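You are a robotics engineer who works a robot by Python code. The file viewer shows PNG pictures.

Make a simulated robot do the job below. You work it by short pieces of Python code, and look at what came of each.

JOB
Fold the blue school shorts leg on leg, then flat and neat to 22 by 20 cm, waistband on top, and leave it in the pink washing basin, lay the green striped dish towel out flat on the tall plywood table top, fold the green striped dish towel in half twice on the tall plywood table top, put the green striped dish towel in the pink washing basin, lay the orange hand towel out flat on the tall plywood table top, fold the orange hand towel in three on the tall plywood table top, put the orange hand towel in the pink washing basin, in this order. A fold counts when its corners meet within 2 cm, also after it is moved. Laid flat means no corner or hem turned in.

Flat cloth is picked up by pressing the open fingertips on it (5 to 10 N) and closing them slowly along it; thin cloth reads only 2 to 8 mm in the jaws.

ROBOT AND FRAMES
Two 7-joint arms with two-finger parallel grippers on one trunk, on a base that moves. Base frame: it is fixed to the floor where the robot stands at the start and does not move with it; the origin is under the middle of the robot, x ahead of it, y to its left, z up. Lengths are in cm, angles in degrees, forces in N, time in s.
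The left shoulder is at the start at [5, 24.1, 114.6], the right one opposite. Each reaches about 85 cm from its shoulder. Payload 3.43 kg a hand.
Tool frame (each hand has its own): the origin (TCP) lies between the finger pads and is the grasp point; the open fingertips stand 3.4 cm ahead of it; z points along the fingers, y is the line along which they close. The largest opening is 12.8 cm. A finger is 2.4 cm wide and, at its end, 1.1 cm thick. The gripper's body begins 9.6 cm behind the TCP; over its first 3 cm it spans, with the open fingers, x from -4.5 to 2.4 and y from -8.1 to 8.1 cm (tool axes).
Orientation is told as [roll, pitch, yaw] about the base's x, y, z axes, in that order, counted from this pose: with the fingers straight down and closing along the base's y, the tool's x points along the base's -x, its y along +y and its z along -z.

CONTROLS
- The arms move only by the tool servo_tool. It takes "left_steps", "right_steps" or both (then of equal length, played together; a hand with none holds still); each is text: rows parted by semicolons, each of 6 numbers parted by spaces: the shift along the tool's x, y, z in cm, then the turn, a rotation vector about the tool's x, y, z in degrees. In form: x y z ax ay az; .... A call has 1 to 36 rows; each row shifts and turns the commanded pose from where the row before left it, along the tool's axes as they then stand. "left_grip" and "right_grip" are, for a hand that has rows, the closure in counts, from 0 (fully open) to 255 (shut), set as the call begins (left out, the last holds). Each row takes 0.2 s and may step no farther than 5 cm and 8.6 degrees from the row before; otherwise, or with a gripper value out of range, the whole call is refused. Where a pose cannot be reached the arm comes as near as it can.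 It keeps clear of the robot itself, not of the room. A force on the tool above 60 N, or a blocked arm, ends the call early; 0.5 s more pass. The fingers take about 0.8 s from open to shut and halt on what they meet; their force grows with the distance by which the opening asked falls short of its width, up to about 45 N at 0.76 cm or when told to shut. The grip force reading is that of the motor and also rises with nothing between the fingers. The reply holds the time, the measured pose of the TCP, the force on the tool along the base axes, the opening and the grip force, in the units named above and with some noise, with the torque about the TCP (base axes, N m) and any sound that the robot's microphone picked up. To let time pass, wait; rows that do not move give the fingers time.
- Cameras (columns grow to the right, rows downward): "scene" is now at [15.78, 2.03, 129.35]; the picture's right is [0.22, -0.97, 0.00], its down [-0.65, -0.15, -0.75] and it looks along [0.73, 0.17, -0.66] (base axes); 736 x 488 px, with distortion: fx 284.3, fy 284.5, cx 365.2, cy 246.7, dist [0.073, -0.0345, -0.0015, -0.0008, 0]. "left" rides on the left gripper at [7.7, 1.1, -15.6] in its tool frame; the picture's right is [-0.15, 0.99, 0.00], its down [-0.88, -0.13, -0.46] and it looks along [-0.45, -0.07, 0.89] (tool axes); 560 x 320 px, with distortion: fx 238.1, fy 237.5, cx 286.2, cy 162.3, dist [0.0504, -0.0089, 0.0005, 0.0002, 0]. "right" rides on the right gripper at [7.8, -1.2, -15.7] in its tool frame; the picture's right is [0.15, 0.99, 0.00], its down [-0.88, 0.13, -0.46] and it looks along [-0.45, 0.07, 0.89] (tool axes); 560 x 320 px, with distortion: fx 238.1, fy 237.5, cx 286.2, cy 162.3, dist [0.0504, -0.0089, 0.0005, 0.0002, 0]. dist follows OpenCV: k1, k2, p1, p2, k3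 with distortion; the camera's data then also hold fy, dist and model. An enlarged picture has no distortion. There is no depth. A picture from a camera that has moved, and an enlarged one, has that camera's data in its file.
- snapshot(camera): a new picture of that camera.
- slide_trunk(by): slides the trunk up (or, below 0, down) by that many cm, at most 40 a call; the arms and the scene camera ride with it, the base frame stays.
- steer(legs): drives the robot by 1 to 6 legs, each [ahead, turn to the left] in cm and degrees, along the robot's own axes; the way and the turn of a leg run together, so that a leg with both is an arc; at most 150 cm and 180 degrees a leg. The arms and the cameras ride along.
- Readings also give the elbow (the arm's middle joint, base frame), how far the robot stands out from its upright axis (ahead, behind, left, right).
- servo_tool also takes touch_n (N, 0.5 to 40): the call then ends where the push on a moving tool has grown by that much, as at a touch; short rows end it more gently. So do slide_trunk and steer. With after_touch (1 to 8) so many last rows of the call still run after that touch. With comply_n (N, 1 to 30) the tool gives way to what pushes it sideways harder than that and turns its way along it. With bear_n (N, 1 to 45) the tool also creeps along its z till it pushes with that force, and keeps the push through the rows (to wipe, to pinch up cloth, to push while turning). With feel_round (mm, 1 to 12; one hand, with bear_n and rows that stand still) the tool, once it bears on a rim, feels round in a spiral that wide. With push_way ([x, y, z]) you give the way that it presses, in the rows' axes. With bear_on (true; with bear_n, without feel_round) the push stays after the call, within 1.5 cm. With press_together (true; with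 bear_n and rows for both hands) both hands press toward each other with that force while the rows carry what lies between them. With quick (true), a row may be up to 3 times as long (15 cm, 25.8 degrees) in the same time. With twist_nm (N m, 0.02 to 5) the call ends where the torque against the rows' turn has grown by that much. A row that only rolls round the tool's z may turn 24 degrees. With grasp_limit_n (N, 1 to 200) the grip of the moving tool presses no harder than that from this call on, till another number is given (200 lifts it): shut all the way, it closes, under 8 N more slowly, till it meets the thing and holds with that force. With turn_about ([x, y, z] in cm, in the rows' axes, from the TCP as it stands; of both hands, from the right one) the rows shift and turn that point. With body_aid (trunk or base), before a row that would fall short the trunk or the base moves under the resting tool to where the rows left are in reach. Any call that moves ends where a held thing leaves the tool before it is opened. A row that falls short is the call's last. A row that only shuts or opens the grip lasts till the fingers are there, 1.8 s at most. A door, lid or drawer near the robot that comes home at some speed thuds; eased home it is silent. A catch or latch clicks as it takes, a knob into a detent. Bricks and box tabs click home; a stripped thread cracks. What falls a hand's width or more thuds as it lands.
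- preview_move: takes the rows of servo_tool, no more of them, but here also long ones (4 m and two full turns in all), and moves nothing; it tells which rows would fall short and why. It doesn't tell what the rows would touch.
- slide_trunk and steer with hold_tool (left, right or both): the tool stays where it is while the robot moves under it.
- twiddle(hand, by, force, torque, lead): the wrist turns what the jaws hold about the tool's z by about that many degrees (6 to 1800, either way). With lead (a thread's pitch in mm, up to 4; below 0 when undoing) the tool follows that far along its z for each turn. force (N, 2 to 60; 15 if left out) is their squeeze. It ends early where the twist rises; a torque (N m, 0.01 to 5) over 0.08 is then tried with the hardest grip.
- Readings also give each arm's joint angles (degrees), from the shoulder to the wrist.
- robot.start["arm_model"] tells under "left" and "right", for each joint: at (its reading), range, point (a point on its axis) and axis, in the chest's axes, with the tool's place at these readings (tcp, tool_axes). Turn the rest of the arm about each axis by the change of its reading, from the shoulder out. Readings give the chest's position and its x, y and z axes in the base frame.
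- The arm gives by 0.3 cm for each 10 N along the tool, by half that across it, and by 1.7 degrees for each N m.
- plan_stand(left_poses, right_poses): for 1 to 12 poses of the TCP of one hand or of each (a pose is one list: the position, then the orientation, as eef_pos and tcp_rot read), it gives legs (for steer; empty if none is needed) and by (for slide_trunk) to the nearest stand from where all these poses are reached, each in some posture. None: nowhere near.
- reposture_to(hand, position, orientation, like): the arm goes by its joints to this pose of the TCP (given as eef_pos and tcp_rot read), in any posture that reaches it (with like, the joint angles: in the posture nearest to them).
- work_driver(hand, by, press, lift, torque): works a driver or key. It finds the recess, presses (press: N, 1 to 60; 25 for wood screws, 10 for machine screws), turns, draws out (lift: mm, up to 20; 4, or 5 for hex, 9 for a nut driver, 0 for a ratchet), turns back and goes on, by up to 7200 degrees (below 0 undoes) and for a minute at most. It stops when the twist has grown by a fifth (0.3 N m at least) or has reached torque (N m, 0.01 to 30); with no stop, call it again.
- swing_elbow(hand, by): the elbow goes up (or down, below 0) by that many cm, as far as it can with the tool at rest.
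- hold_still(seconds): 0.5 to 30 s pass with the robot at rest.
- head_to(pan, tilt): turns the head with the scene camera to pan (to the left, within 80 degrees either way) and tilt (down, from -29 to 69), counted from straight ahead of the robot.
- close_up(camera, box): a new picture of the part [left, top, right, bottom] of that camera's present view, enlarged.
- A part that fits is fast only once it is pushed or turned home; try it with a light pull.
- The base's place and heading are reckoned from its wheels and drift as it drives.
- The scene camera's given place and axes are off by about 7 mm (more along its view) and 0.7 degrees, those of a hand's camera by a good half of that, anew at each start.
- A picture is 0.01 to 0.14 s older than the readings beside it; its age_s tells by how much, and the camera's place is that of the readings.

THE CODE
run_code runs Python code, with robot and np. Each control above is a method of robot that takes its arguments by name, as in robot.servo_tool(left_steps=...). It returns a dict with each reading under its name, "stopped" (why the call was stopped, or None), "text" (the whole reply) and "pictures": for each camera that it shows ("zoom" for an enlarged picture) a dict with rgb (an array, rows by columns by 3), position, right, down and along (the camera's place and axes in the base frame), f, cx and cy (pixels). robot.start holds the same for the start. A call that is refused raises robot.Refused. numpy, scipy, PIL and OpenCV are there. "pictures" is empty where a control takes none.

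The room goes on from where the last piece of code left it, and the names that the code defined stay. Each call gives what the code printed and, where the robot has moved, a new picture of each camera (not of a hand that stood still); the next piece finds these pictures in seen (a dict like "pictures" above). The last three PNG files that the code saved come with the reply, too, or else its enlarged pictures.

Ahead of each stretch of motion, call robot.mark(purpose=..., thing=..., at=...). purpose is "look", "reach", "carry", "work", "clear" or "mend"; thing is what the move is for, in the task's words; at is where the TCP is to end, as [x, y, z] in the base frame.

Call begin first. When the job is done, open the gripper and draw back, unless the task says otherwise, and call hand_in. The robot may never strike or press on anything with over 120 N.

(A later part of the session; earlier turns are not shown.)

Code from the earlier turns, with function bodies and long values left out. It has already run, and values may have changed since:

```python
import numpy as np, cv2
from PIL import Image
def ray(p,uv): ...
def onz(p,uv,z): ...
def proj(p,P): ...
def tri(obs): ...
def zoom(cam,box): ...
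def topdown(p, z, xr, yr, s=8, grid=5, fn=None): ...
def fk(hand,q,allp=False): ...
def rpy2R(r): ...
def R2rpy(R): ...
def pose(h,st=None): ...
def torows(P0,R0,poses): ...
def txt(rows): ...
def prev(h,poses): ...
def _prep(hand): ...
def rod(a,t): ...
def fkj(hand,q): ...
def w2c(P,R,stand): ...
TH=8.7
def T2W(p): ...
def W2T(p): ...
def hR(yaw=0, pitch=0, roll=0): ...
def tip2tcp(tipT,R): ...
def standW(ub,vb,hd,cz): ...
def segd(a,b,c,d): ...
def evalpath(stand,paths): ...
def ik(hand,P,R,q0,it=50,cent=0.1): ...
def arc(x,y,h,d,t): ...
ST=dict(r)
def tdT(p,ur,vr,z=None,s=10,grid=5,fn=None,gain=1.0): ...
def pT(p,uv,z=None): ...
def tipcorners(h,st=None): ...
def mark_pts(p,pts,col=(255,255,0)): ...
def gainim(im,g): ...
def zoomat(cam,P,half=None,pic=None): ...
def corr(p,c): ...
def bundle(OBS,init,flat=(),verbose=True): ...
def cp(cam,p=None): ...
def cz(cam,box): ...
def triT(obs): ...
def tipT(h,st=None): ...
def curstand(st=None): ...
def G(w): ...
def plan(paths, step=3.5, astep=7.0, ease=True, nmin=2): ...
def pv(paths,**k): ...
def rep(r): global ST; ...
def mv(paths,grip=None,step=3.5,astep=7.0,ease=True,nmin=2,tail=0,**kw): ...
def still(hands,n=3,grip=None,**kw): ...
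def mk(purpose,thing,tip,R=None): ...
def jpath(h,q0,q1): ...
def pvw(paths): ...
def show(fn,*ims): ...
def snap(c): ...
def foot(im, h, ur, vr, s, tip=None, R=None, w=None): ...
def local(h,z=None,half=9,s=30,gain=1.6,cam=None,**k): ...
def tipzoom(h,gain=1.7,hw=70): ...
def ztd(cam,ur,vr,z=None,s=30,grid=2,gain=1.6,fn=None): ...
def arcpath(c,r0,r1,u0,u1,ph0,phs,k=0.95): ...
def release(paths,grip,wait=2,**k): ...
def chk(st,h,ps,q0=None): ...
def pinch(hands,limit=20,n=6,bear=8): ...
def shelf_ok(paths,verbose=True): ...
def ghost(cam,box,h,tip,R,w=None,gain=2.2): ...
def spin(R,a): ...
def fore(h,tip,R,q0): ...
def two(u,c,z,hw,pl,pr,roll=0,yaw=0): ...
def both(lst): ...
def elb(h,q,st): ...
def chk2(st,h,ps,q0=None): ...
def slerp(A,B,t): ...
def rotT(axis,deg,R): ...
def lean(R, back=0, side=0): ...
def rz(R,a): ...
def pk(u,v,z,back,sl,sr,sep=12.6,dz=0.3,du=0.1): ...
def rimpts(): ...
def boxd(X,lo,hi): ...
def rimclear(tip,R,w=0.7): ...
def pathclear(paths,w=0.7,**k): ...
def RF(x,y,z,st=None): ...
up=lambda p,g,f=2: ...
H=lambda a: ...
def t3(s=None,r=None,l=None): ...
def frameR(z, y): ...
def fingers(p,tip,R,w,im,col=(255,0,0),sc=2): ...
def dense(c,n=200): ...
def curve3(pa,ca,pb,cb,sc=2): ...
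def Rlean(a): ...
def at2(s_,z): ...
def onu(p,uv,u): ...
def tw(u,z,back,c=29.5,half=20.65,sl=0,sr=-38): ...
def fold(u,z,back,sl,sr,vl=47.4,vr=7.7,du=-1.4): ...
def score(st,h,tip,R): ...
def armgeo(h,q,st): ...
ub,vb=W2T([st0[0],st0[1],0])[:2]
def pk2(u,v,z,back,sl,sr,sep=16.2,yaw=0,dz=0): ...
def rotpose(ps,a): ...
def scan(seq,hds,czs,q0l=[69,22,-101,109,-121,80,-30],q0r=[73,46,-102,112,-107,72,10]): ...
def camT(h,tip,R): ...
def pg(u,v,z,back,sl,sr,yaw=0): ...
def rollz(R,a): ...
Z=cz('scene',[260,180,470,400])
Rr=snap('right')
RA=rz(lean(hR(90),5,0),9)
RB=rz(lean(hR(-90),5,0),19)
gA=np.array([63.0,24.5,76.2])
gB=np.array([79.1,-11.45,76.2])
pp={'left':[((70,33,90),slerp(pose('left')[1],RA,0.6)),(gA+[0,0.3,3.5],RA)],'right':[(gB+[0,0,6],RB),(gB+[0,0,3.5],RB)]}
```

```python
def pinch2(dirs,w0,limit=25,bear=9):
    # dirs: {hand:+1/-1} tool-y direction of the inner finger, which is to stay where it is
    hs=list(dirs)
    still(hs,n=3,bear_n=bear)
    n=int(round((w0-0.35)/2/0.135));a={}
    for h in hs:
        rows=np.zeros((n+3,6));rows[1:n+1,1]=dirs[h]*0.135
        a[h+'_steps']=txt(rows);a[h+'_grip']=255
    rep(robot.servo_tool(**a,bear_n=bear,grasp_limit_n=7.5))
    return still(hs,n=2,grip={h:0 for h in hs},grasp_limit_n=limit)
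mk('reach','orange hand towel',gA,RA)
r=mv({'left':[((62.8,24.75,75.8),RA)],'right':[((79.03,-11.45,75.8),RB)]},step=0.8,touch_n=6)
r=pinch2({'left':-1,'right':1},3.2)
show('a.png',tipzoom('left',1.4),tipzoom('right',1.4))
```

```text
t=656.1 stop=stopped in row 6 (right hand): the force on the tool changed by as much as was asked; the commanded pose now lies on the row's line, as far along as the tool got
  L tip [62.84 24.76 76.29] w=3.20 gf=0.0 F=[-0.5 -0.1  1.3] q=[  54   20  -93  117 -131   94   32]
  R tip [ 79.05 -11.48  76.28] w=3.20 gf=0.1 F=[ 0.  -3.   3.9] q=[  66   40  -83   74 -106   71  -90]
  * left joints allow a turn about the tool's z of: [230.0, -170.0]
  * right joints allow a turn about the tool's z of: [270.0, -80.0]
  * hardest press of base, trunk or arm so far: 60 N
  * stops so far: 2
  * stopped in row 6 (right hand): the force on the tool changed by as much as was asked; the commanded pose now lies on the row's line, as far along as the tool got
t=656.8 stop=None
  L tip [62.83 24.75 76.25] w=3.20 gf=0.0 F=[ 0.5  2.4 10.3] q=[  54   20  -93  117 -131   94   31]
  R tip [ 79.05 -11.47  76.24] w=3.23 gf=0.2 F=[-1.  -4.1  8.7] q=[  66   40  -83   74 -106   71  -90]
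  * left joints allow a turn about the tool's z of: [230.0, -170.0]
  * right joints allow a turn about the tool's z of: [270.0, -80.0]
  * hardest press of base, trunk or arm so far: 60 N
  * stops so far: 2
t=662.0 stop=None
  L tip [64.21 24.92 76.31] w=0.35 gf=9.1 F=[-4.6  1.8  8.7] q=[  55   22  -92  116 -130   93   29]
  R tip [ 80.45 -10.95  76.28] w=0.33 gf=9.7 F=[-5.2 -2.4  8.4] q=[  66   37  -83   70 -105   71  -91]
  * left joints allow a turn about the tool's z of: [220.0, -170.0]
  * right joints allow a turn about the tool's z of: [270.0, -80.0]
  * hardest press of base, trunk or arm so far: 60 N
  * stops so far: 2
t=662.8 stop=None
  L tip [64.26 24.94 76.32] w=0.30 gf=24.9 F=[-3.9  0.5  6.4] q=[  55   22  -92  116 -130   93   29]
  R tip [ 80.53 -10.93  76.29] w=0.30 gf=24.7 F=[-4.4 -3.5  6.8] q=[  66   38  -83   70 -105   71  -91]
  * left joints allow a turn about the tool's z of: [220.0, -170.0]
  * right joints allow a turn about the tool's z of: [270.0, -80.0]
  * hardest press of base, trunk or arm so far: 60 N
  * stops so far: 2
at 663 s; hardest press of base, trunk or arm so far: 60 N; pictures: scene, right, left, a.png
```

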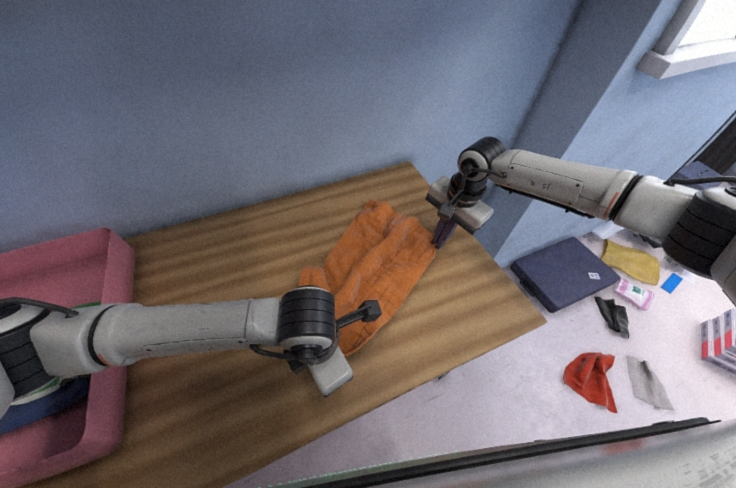

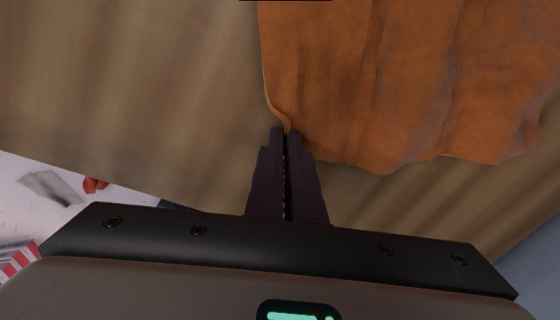

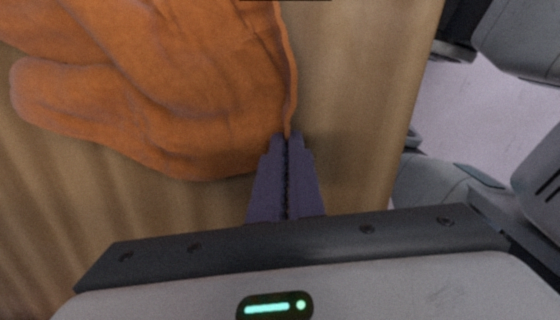

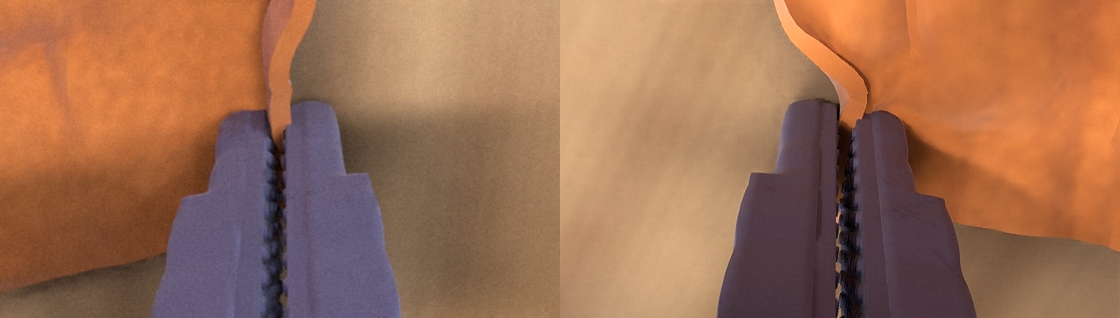

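```python
print(ub,vb,curstand()[2]-TH)
def tw(u,z,back,c=27,half=20.2,sl=8,sr=-8):
    return ((u,c+half,z),lean(hR(90),back,sl)),((u,c-half,z),lean(hR(-90),back,sr))
seq=[tw(62,108,-5),tw(51,107,-26),tw(51,90,-26),tw(62,80,-15),tw(85,79,-5),tw(88,77.5,5)]
scan(seq,[0,4],[120.8],ST['left_joint angles'],ST['right_joint angles'])
```

```text
33.48341150762655 28.746026748247168 -15.678620098520804
heading 0 chest 120.8
   l [ 62.   47.2 108. ] err 0.0/0.0 [113  59 -84 130 -57  95 -15] elbow [ 55.  79. 128.] wrist [ 64.  51. 135.]
   l [ 51.   47.2 107. ] err 0.0/0.0 [115  62 -92 136 -40  93 -11] elbow [ 53.  79. 128.] wrist [ 63.  51. 131.]
   l [51.  47.2 90. ] err 0.0/0.0 [ 83  63 -99 139 -76  81 -15] elbow [ 54.  79. 119.] wrist [ 63.  51. 114.]
   l [62.  47.2 80. ] err 0.0/0.0 [ 69  55 -96 120 -95  75 -25] elbow [ 56.  77. 114.] wrist [ 69.  51. 106.]
   l [85.  47.2 79. ] err 0.0/0.0 [ 73  34 -91  74 -91  75 -51] elbow [ 64.  69. 113.] wrist [ 87.  51. 106.]
   l [88.  47.2 77.5] err 0.0/0.0 [  71   36  -91   78 -100   66  -48] elbow [ 63.  69. 112.] wrist [ 86.  51. 104.]
   r [ 62.    6.8 108. ] err 0.0/0.0 [114  66 -86 130 -57  98 -21] elbow [ 51. -23. 127.] wrist [ 64.   3. 135.]
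   r [ 51.    6.8 107. ] err 0.0/0.0 [117  70 -94 136 -41  99 -16] elbow [ 50. -24. 126.] wrist [ 63.   3. 131.]
   r [51.   6.8 90. ] err 0.0/0.0 [ 83  71 -99 139 -76  84 -22] elbow [ 50. -24. 119.] wrist [ 63.   3. 114.]
   r [62.   6.8 80. ] err 0.0/0.0 [ 68  61 -95 120 -94  75 -31] elbow [ 54. -22. 114.] wrist [ 69.   3. 106.]
   r [85.   6.8 79. ] err 0.0/0.0 [ 73  38 -90  74 -90  75 -55] elbow [ 63. -13. 113.] wrist [ 87.   3. 106.]
   r [88.   6.8 77.5] err 0.0/0.0 [ 70  40 -90  78 -99  66 -52] elbow [ 62. -14. 112.] wrist [ 86.   3. 104.]
heading 4 chest 120.8
   l [ 62.   47.2 108. ] err 0.0/0.0 [114  54 -86 127 -58  93 -17] elbow [ 53.  78. 129.] wrist [ 64.  51. 135.]
   l [ 51.   47.2 107. ] err 0.0/0.0 [116  56 -94 133 -41  92 -14] elbow [ 52.  79. 129.] wrist [ 63.  51. 131.]
   l [51.  47.2 90. ] err 0.0/0.0 [  85   57 -101  135  -75   81  -17] elbow [ 54.  79. 119.] wrist [ 63.  51. 114.]
   l [62.  47.2 80. ] err 0.0/0.0 [ 71  49 -98 117 -94  76 -27] elbow [ 56.  77. 114.] wrist [ 69.  51. 106.]
   l [85.  47.2 79. ] err 0.0/0.0 [ 74  27 -92  68 -90  75 -54] elbow [ 63.  67. 113.] wrist [ 87.  51. 106.]
   l [88.  47.2 77.5] err 0.0/0.0 [ 72  29 -92  72 -99  66 -51] elbow [ 62.  68. 112.] wrist [ 86.  51. 104.]
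   r [ 62.    6.8 108. ] err 0.0/0.0 [113  72 -82 133 -56 100 -19] elbow [ 53. -23. 125.] wrist [ 64.   3. 135.]
   r [ 51.    6.8 107. ] err 0.0/0.0 [115  76 -90 140 -40 101 -13] elbow [ 51. -24. 125.] wrist [ 63.   3. 131.]
   r [51.   6.8 90. ] err 0.0/0.0 [ 80  77 -97 142 -78  83 -22] elbow [ 51. -24. 119.] wrist [ 63.   3. 114.]
   r [62.   6.8 80. ] err 0.0/0.0 [ 66  67 -94 123 -95  74 -30] elbow [ 55. -22. 115.] wrist [ 69.   3. 106.]
   r [85.   6.8 79. ] err 0.0/0.0 [ 71  45 -89  79 -91  75 -53] elbow [ 64. -14. 113.] wrist [ 87.   3. 106.]
   r [88.   6.8 77.5] err 0.0/0.0 [  69   47  -88   82 -100   65  -50] elbow [ 63. -15. 113.] wrist [ 86.   3. 104.]
at 663 s; hardest press of base, trunk or arm so far: 60 N; pictures: none, as the robot has not moved
```

```python
tl,tr=tw(63,108,-2)
eL,eR=rotpose(tl,-15.7),rotpose(tr,-15.7);print(eL[0],eR[0])
a,b=tipT('left'),tipT('right')
def mix(p0,R0,e,f,z): 
    q=np.array(p0)*(1-f)+np.array(e[0])*f;q[2]=z;return (q,slerp(R0,e[1],f))
pp={'left':[mix(a,RA,eL,0.04,81),mix(a,RA,eL,0.45,96),eL],'right':[mix(b,RB,eR,0.04,81),mix(b,RB,eR,0.45,96),eR]}
for i in range(3):print(np.linalg.norm(np.array(pp['left'][i][0])-pp['right'][i][0]).round(1))
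print(pv(pp,step=3));print(shelf_ok(pp))
```

```text
(np.float64(66.89244102385223), np.float64(38.52431247676233), 108) (np.float64(55.96018300642734), np.float64(-0.3684340788674163), 108)
39.1
37.4
40.4
16 rows: every row is in reach
highest point under the shelf: 131.9
True
at 663 s; hardest press of base, trunk or arm so far: 60 N; pictures: scene
```

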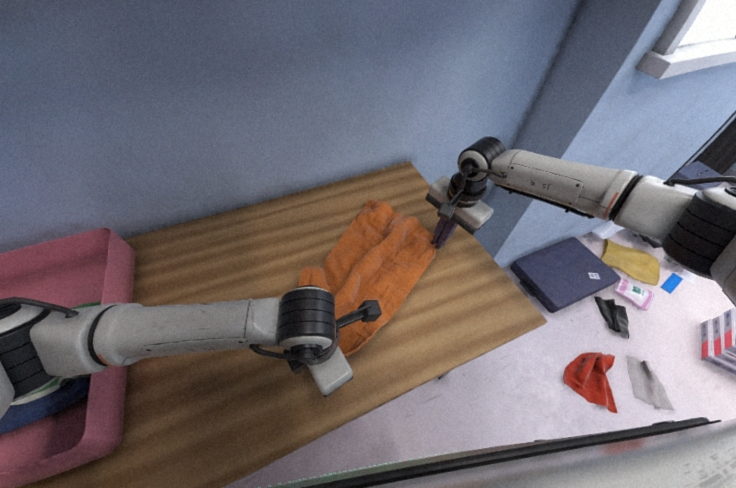

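```python
tl,tr=tw(63,108,-2,half=19.8)
eL,eR=rotpose(tl,-15.7),rotpose(tr,-15.7)
pp={'left':[mix(a,RA,eL,0.04,81),mix(a,RA,eL,0.45,96),eL],'right':[mix(b,RB,eR,0.04,81),mix(b,RB,eR,0.45,96),eR]}
mk('work','orange hand towel',tl[0],tl[1])
r=mv(pp,step=3)
if not r['stopped'] and min(ST['left_width'],ST['right_width'])>0.12:
    r=rep(robot.steer(legs=[[0,15.7]]))
    r=rep(robot.head_to(pan=0,tilt=56))
S=snap('scene');Image.fromarray(up(S,1.2)).save('a.png')
show('b.png',tipzoom('left',1.4),tipzoom('right',1.4))
```

```text
t=666.5 stop=None
  L tip [ 66.75  38.05 107.8 ] w=0.30 gf=24.6 F=[-2.2  0.6 -0.1] q=[ 92  55 -61 132 -65 105  -8]
  R tip [ 56.31   0.18 107.72] w=0.28 gf=24.2 F=[-1.7 -1.6 -1.6] q=[ 93  62 -63 131 -63 105 -15]
  * left joints allow a turn about the tool's z of: [170.0, -190.0]
  * right joints allow a turn about the tool's z of: [190.0, -160.0]
  * hardest press of base, trunk or arm so far: 60 N
  * stops so far: 2
t=668.2 stop=None
  L tip [ 63.    46.71 107.71] w=0.30 gf=23.9 F=[-1.8  1.4 -1.3] q=[ 92  55 -61 131 -65 105  -8]
  R tip [ 63.28   7.43 107.67] w=0.28 gf=24.1 F=[-0.8 -2.2  0.8] q=[ 93  62 -63 131 -64 105 -15]
  * hardest press of base, trunk or arm so far: 60 N
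  * stops so far: 2
t=669.7 stop=None
  L tip [ 63.01  46.77 107.71] w=0.30 gf=24.3 F=[-2.2  1.1 -1. ] q=[ 92  55 -61 131 -65 105  -8]
  R tip [ 63.29   7.5  107.68] w=0.28 gf=24.3 F=[-1.1 -3.1  0.5] q=[ 93  62 -63 131 -64 105 -15]
  * hardest press of base, trunk or arm so far: 60 N
  * stops so far: 2
at 672 s; hardest press of base, trunk or arm so far: 60 N; pictures: scene, right, left, a.png, b.png
```

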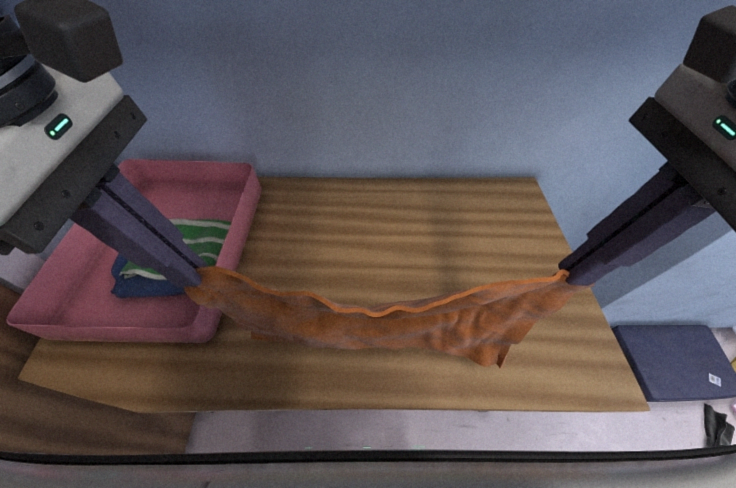

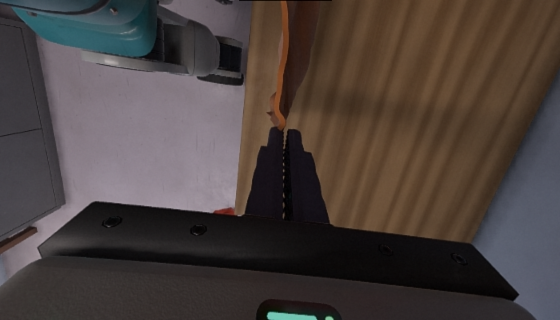

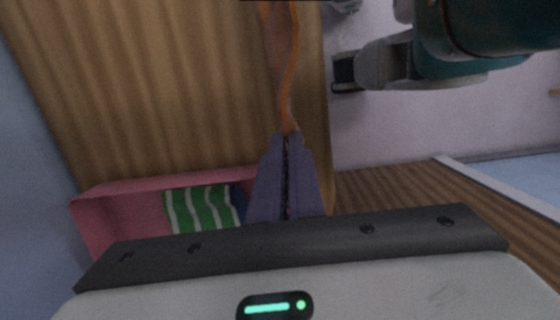

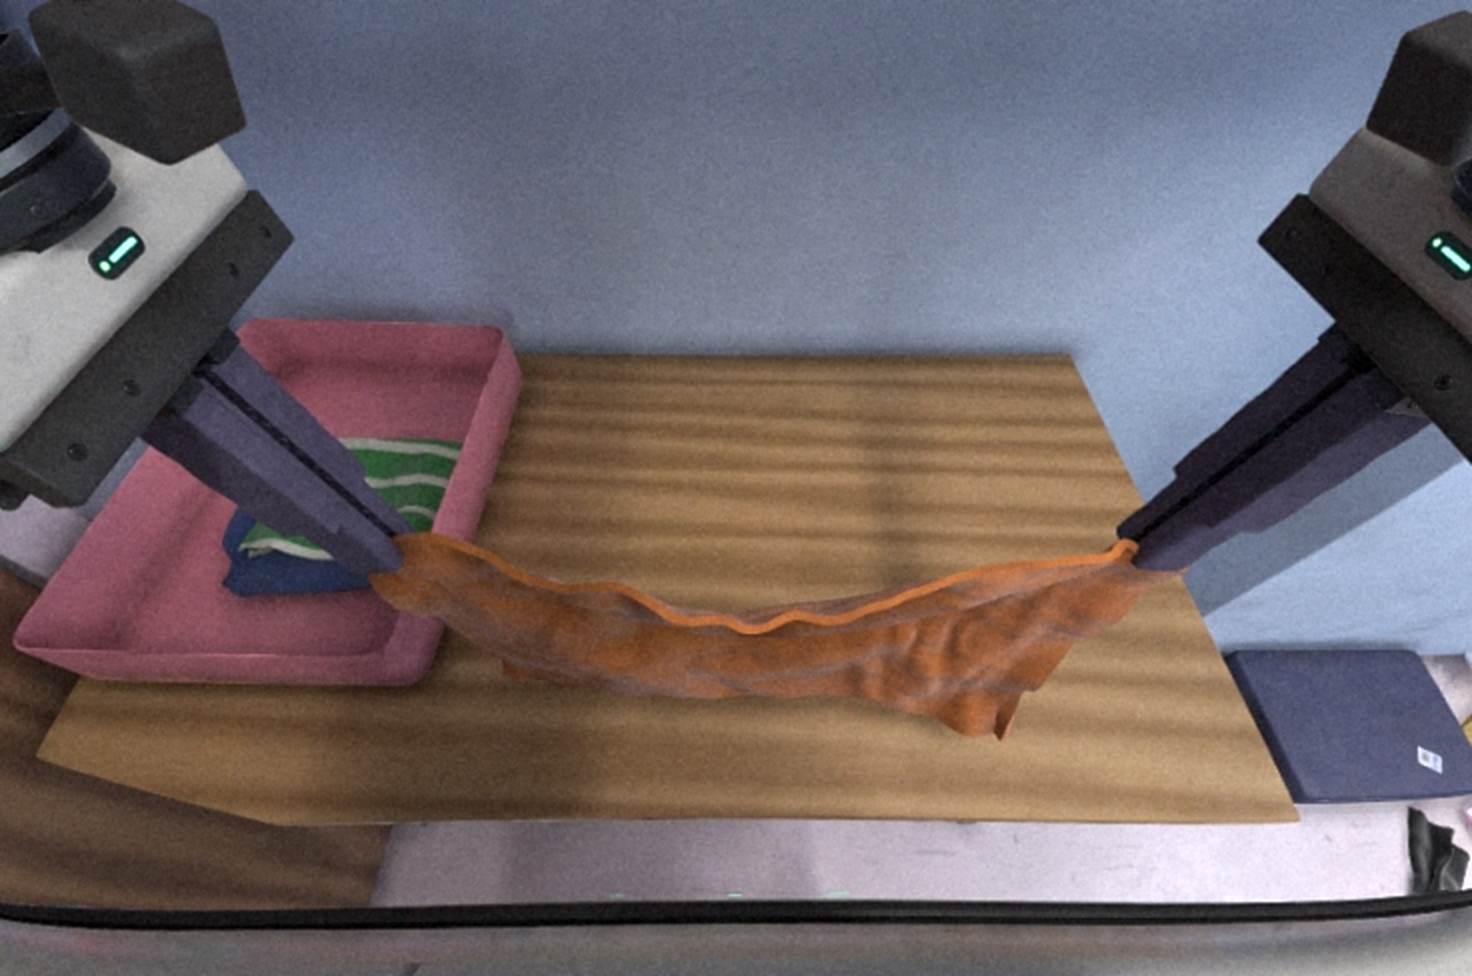

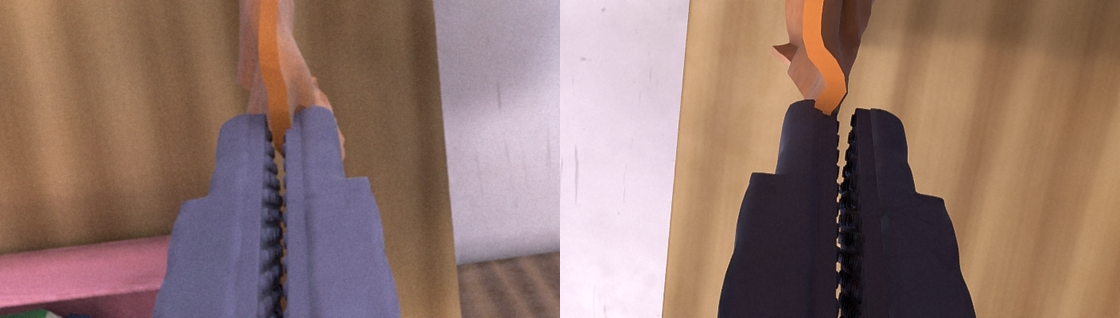

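```python
Za=cz('scene',[420,255,600,385]);Zb=cz('scene',[175,250,345,365])
Image.fromarray(gainim(Za['rgb'],1.3)).save('a.png');Image.fromarray(gainim(Zb['rgb'],1.3)).save('b.png')
print(W2T(S['position']))
for px in [(502,370),(252,336),(373,314),(360,349),(205,267),(565,272)]:
    try:print(px,onu(S,px,63))
    except Exception as e:print(e)
```

```text
[ 48.51368602  29.30378585 134.08742766]
(502, 370) [63.  -2.4 64. ]
(252, 336) [63. 47. 88.]
(373, 314) [63.  27.9 97.1]
(360, 349) [63.  29.8 80.1]
(205, 267) [ 63.   44.7 109.5]
(565, 272) [ 63.    9.1 108.8]
at 672 s; hardest press of base, trunk or arm so far: 60 N; pictures: a.png, b.png
```

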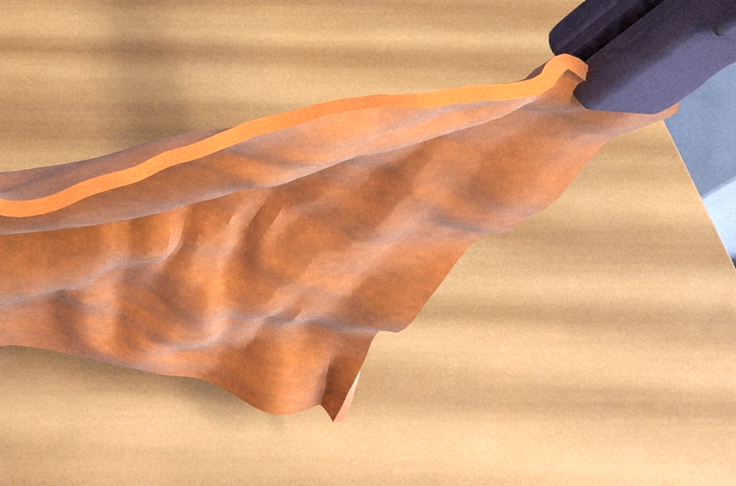

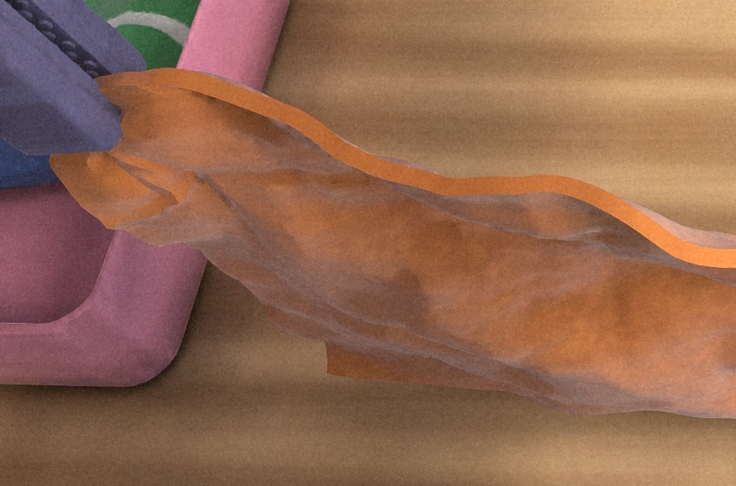

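```python
mk('work','orange hand towel',(62.5,47.8,108),tl[1])
tl,tr=tw(62.5,108,-3,c=27.1,half=20.8)
r=mv({'left':[tl],'right':[tr]},step=0.25,touch_n=5)
print(np.linalg.norm(tipT('left')-tipT('right')))
S=snap('scene');Image.fromarray(up(S,1.2)).save('a.png')
show('b.png',tipzoom('left',1.4),tipzoom('right',1.4))
```

```text
t=673.8 stop=None
  L tip [ 62.53  47.9  108.02] w=0.30 gf=24.5 F=[ 0.7 -0.4 -0.9] q=[ 91  58 -60 131 -63 105 -10]
  R tip [ 62.5    6.27 107.98] w=0.28 gf=23.9 F=[-0.5 -0.7 -0.6] q=[ 93  65 -62 131 -62 106 -17]
  * left joints allow a turn about the tool's z of: [160.0, -190.0]
  * right joints allow a turn about the tool's z of: [190.0, -160.0]
  * hardest press of base, trunk or arm so far: 60 N
  * stops so far: 2
41.63003002641242
at 675 s; hardest press of base, trunk or arm so far: 60 N; pictures: scene, right, left, a.png, b.png
```

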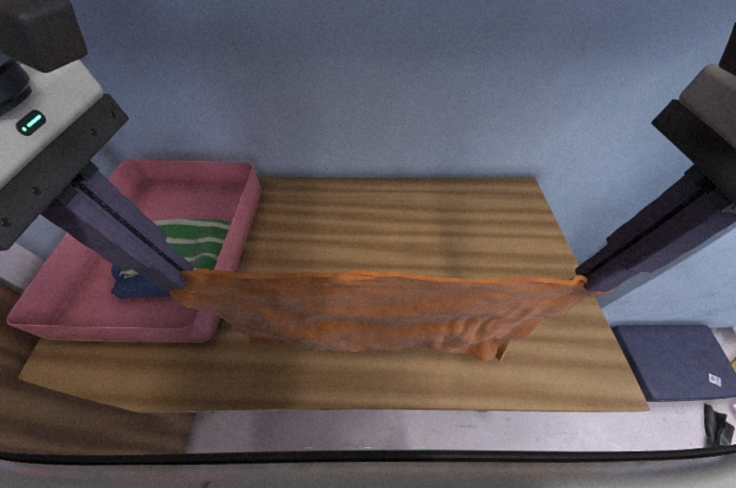

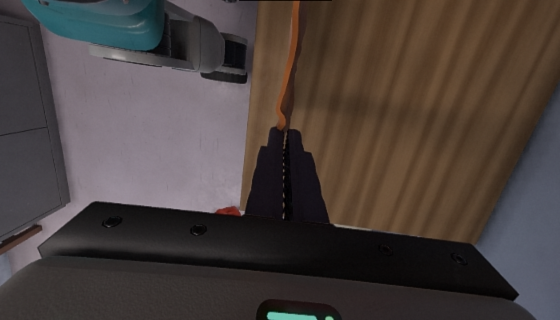

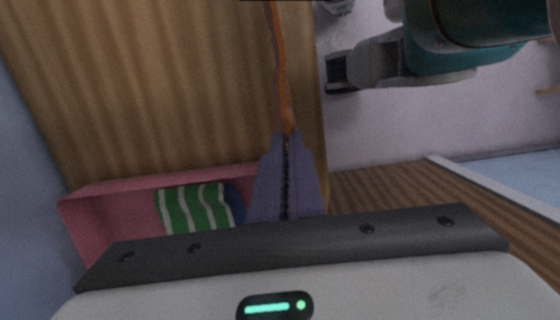

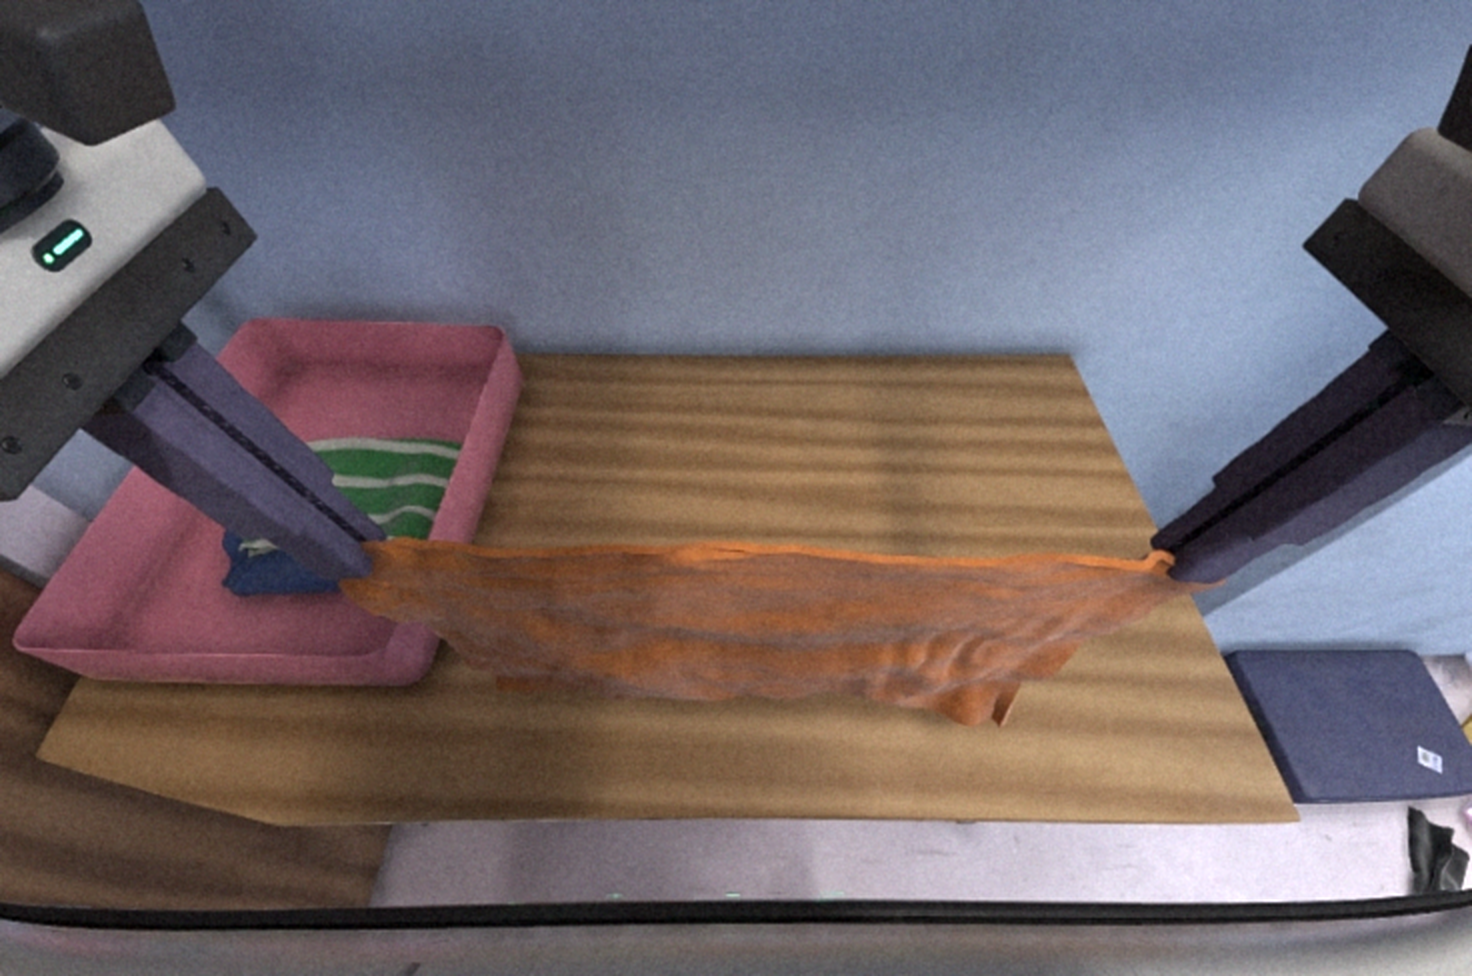

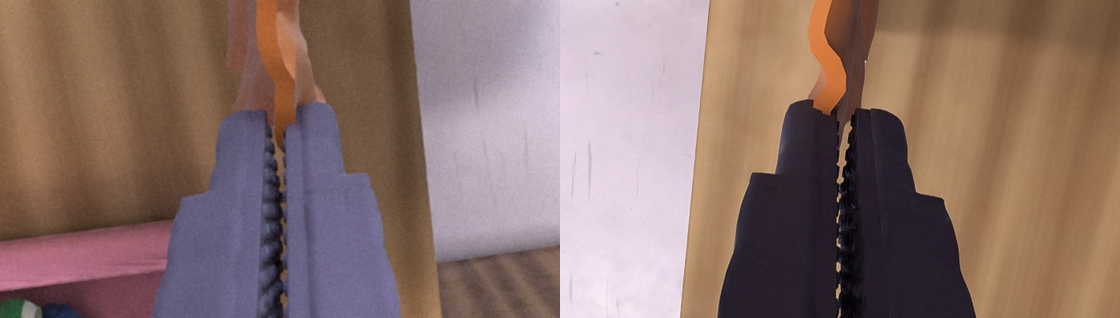

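```python
def tw(u,z,back,c=27.1,half=20.7,sl=8,sr=-8):
    return ((u,c+half,z),lean(hR(90),back,sl)),((u,c-half,z),lean(hR(-90),back,sr))
c1=both([tw(55,108,-17),tw(51,104,-26),tw(51,91,-26)])
c2=both([tw(53.5,85,-26),tw(60,80.3,-22),tw(72,79,-18),tw(84.5,78.5,-14)])
print(pv(c1,step=3));print(shelf_ok(c1))
allp={h:c1[h]+c2[h] for h in c1};print(pv(allp,step=3));print(shelf_ok(allp))
```

```text
10 rows: every row is in reach
highest point under the shelf: 126.1
True
23 rows: every row is in reach
highest point under the shelf: 126.1
True
at 675 s; hardest press of base, trunk or arm so far: 60 N; pictures: scene
```

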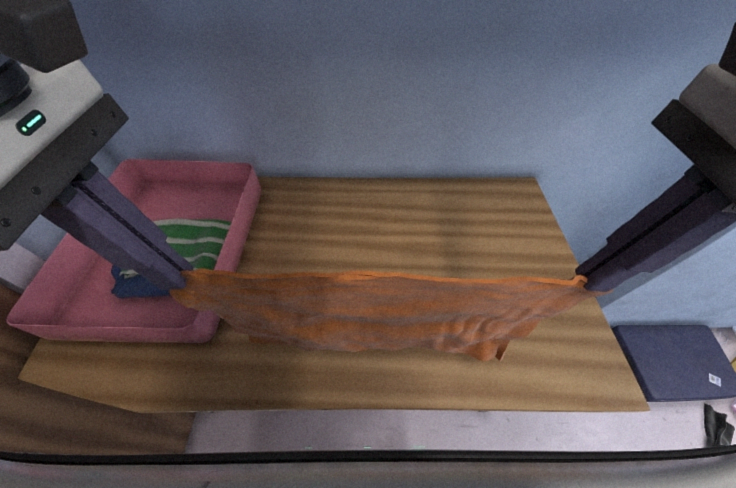

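```python
c1=both([tw(56,108.5,-15),tw(51.2,107.5,-26),tw(50.7,101,-26),tw(51,91,-26)])
allp={h:c1[h]+c2[h] for h in c1};print(pv(allp,step=2.2))
mk('work','orange hand towel',*c2['left'][-1])
r=mv(allp,step=2.2)
S=snap('scene');Image.fromarray(up(S,1.2)).save('a.png')
Image.fromarray(ztd('scene',(52,92),(0,54),s=20,gain=1.3)).save('b.png')
```

```text
32 rows: every row is in reach
t=682.2 stop=None
  L tip [84.47 47.99 78.56] w=0.30 gf=24.3 F=[-0.2  0.7 -0.1] q=[ 68  28 -80  60 -93  88 -59]
  R tip [84.49  6.57 78.6 ] w=0.28 gf=24.4 F=[-0.8 -2.3 -0.5] q=[ 68  32 -82  60 -91  86 -62]
  * left joints allow a turn about the tool's z of: [110.0, -230.0]
  * right joints allow a turn about the tool's z of: [230.0, -110.0]
  * hardest press of base, trunk or arm so far: 60 N
  * stops so far: 2
at 682 s; hardest press of base, trunk or arm so far: 60 N; pictures: scene, right, left, a.png, b.png
```

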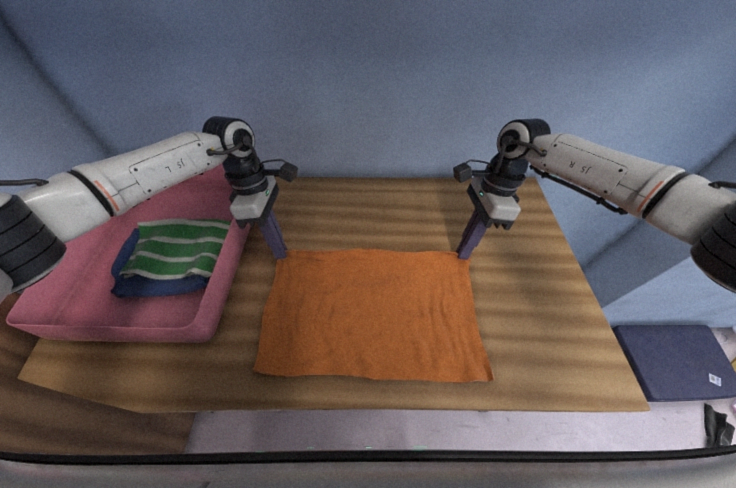

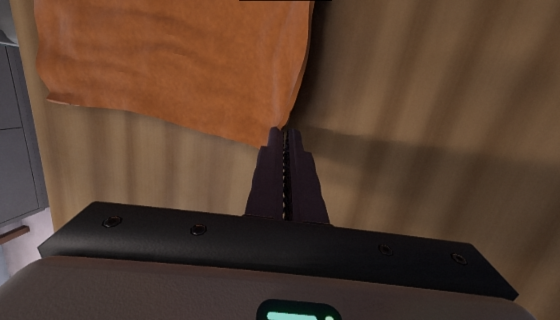

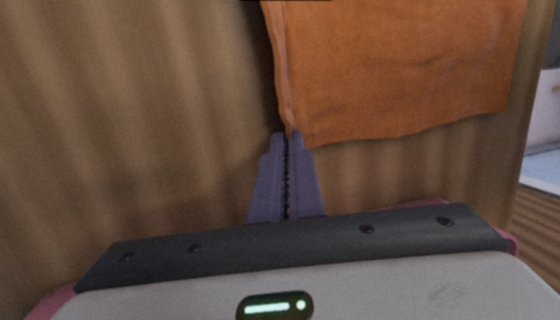

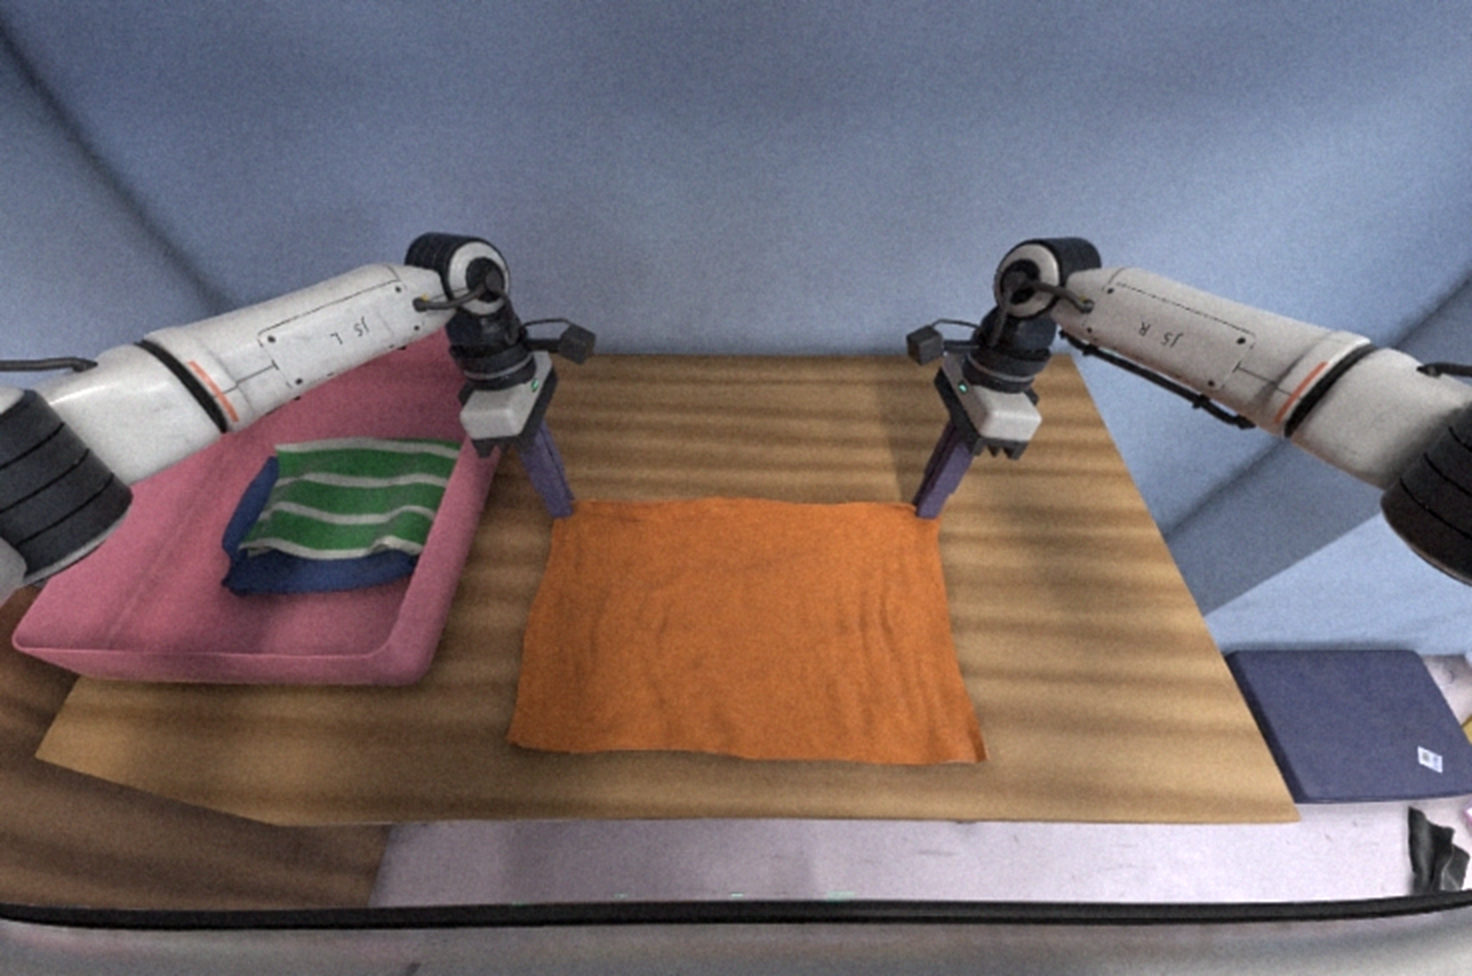

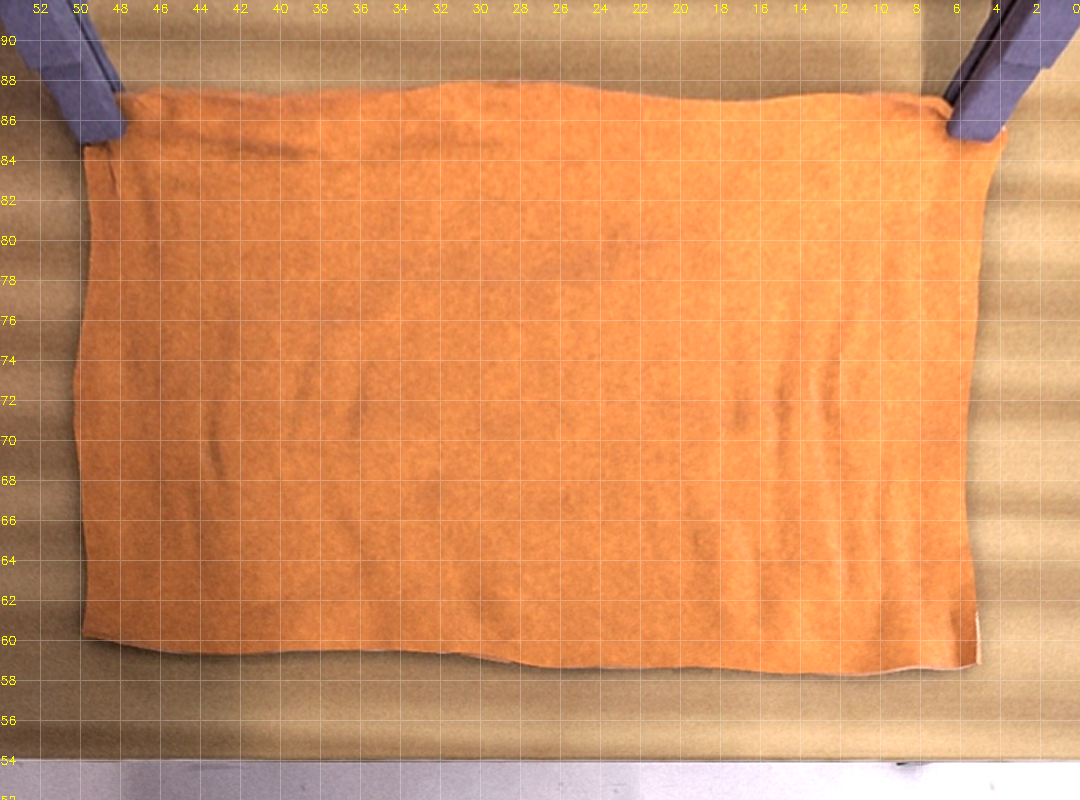

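```python
def fp(v,z,side,un=60.6,uf=84.4,yl=180,yr=-180,bl=0,br=0,dv=0):
    # near corner: left hand, far corner: right hand; jaws close along v
    return ((un,v,z),lean(hR(yl),bl,side)),((uf,v+dv,z),lean(hR(yr),br,side))
for yl in (180,0):
    print('yl',yl)
    seq1=[fp(6,76.2,-5,yl=yl),fp(20,89,5,yl=yl),fp(34,77.5,15,yl=yl)]
    scan(seq1,[0,-5],[120.8],ST['left_joint angles'],ST['right_joint angles'])
    seq2=[fp(49,76.2,5,yl=yl),fp(35,89,-5,yl=yl),fp(21,77.5,-15,yl=yl)]
    scan(seq2,[20],[120.8],ST['left_joint angles'],ST['right_joint angles'])
```

```text
yl 180
heading 0 chest 120.8
   l [60.6  6.  76.2] err 4.2/5.2 [  46  -23  -84   68 -136   96   90] elbow [ 58.  39. 102.] wrist [ 61.   4. 103.]
   l [60.6 20.  89. ] err 0.0/0.0 [ 84   0 -95 111 -99  83 111] elbow [ 69.  51. 118.] wrist [ 61.  22. 116.]
   l [60.6 34.  77.5] err 0.0/0.0 [  63   39 -101  128 -126   67   94] elbow [ 61.  71. 109.] wrist [ 61.  41. 104.]
   r [84.4  6.  76.2] err 0.0/0.0 [  67   40  -87   80 -102   72   40] elbow [ 61. -14. 111.] wrist [ 84.   4. 103.]
   r [84.4 20.  89. ] err 0.0/0.0 [ 90  18 -99  79 -91  86  62] elbow [ 69.  -3. 120.] wrist [ 84.  22. 116.]
   r [84.4 34.  77.5] err 0.4/1.2 [  69  -23  -90   27 -115   88   53] elbow [ 64.  19. 111.] wrist [ 84.  41. 104.]
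heading -5 chest 120.8
   l [60.6  6.  76.2] err 1.2/3.9 [  54  -23  -90   67 -126   91   95] elbow [ 62.  36. 104.] wrist [ 61.   4. 103.]
   l [60.6 20.  89. ] err 0.0/0.0 [ 85   5 -96 115 -99  82 115] elbow [ 71.  50. 118.] wrist [ 61.  22. 116.]
   l [60.6 34.  77.5] err 0.0/0.0 [  60   44 -100  131 -129   68   98] elbow [ 63.  71. 109.] wrist [ 61.  41. 104.]
   r [84.4  6.  76.2] err 0.0/0.0 [  68   32  -88   74 -101   73   37] elbow [ 60. -13. 111.] wrist [ 84.   4. 103.]
   r [84.4 20.  89. ] err 0.0/0.0 [ 90  10 -99  73 -90  86  58] elbow [ 67.  -2. 120.] wrist [ 84.  22. 116.]
   r [84.4 34.  77.5] err 1.4/4.9 [  69  -23  -90   34 -117   86   54] elbow [ 63.  16. 111.] wrist [ 84.  41. 104.]
heading 20 chest 120.8
   l [60.6 49.  76.2] err 0.0/0.0 [  61   37  -94  117 -118   78   62] elbow [ 45.  77. 108.] wrist [ 61.  51. 103.]
   l [60.6 35.  89. ] err 0.0/0.0 [  93    0 -102  113  -91   83   92] elbow [ 60.  62. 122.] wrist [ 61.  33. 116.]
   l [60.6 21.  77.5] err 2.8/2.9 [  45  -23  -92   78 -136  110   81] elbow [ 53.  47. 101.] wrist [ 61.  14. 104.]
   r [84.4 49.  76.2] err 0.0/0.0 [  71  -15  -92   25 -103   79   62] elbow [ 69.  27. 111.] wrist [ 84.  51. 103.]
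   r [84.4 35.  89. ] err 0.0/0.0 [ 85  31 -92  91 -93  80  80] elbow [ 77.   4. 118.] wrist [ 84.  33. 116.]
   r [84.4 21.  77.5] err 0.0/0.0 [ 65  59 -90 100 -99  59  61] elbow [ 70. -11. 113.] wrist [ 84.  14. 104.]
yl 0
heading 0 chest 120.8
   l [60.6  6.  76.2] err 4.6/5.0 [  56  -23  -95   67 -121   89  -83] elbow [ 61.  39. 105.] wrist [ 61.   4. 103.]
   l [60.6 20.  89. ] err 0.0/0.0 [ 86   0 -96 111 -98  81 -69] elbow [ 69.  51. 119.] wrist [ 61.  22. 116.]
   l [60.6 34.  77.5] err 0.0/0.0 [  64   38 -103  128 -125   66  -85] elbow [ 61.  71. 109.] wrist [ 61.  41. 104.]
   r [84.4  6.  76.2] err 0.0/0.0 [  67   40  -87   80 -102   72   40] elbow [ 61. -14. 111.] wrist [ 84.   4. 103.]
   r [84.4 20.  89. ] err 0.0/0.0 [ 90  18 -99  79 -91  86  62] elbow [ 69.  -3. 120.] wrist [ 84.  22. 116.]
   r [84.4 34.  77.5] err 0.4/1.2 [  69  -23  -90   27 -115   88   53] elbow [ 64.  19. 111.] wrist [ 84.  41. 104.]
heading -5 chest 120.8
   l [60.6  6.  76.2] err 1.2/4.0 [  54  -23  -90   67 -126   91  -85] elbow [ 62.  36. 104.] wrist [ 61.   4. 103.]
   l [60.6 20.  89. ] err 0.0/0.0 [ 86   5 -96 114 -99  81 -65] elbow [ 71.  50. 118.] wrist [ 61.  22. 116.]
   l [60.6 34.  77.5] err 0.0/0.0 [  62   44 -102  131 -129   67  -82] elbow [ 63.  70. 109.] wrist [ 61.  41. 104.]
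   r [84.4  6.  76.2] err 0.0/0.0 [  68   32  -88   74 -101   73   37] elbow [ 60. -13. 111.] wrist [ 84.   4. 103.]
   r [84.4 20.  89. ] err 0.0/0.0 [ 90  10 -99  73 -90  86  58] elbow [ 67.  -2. 120.] wrist [ 84.  22. 116.]
   r [84.4 34.  77.5] err 1.4/4.9 [  69  -23  -90   34 -117   86   54] elbow [ 63.  16. 111.] wrist [ 84.  41. 104.]
heading 20 chest 120.8
   l [60.6 49.  76.2] err 0.0/0.0 [  67   36 -100  117 -116   74 -115] elbow [ 47.  77. 110.] wrist [ 61.  51. 103.]
   l [60.6 35.  89. ] err 0.0/0.0 [  94    0 -102  113  -91   83  -88] elbow [ 60.  62. 122.] wrist [ 61.  33. 116.]
   l [60.6 21.  77.5] err 3.1/3.1 [  39  -23  -87   78 -144  113 -104] elbow [51. 46. 99.] wrist [ 61.  14. 104.]
   r [84.4 49.  76.2] err 0.0/0.0 [  71  -15  -92   25 -103   79   62] elbow [ 69.  27. 111.] wrist [ 84.  51. 103.]
   r [84.4 35.  89. ] err 0.0/0.0 [ 85  31 -92  91 -93  80  80] elbow [ 77.   4. 118.] wrist [ 84.  33. 116.]
   r [84.4 21.  77.5] err 0.0/0.0 [ 65  59 -90 100 -99  59  61] elbow [ 70. -11. 113.] wrist [ 84.  14. 104.]
at 682 s; hardest press of base, trunk or arm so far: 60 N; pictures: none, as the robot has not moved
```

```python
dn=both([tw(85.5,77.15,-10)])
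mk('work','orange hand towel',*dn['left'][-1])
r=mv(dn,step=0.8,nmin=3)
sw=both([tw(87.5,77.1,-8),tw(89.8,77.6,-6),tw(91,82,-2)])
print(pv(sw,step=1.3))
mk('clear','orange hand towel',*sw['left'][-1])
r=release(sw,{'left':2.2,'right':2.2},wait=3,step=1.3)
Image.fromarray(ztd('scene',(52,92),(0,54),s=20,gain=1.3)).save('a.png')
show('b.png',tipzoom('left',1.3,hw=110),tipzoom('right',1.3,hw=110))
```

```text
t=683.6 stop=None
  L tip [85.55 47.78 77.13] w=0.30 gf=23.8 F=[-1.7 -0.7  0.4] q=[ 66  28 -80  60 -95  83 -59]
  R tip [85.57  6.32 77.09] w=0.28 gf=23.8 F=[-1.6 -2.9  1.8] q=[ 67  32 -82  61 -93  82 -62]
  * left joints allow a turn about the tool's z of: [110.0, -230.0]
  * right joints allow a turn about the tool's z of: [230.0, -110.0]
  * hardest press of base, trunk or arm so far: 60 N
  * stops so far: 2
8 rows: every row is in reach
t=687.1 stop=None
  L tip [90.93 47.75 82.02] w=2.20 gf=0.0 F=[-3.1  1.8 -0.1] q=[ 71  28 -79  61 -98  81 -59]
  R tip [90.99  6.39 82.08] w=2.17 gf=0.1 F=[ 0.6 -2.   0.4] q=[ 72  31 -81  60 -95  81 -63]
  * left joints allow a turn about the tool's z of: [110.0, -230.0]
  * right joints allow a turn about the tool's z of: [230.0, -110.0]
  * hardest press of base, trunk or arm so far: 60 N
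  * stops so far: 2
at 687 s; hardest press of base, trunk or arm so far: 60 N; pictures: scene, right, left, a.png, b.png
```

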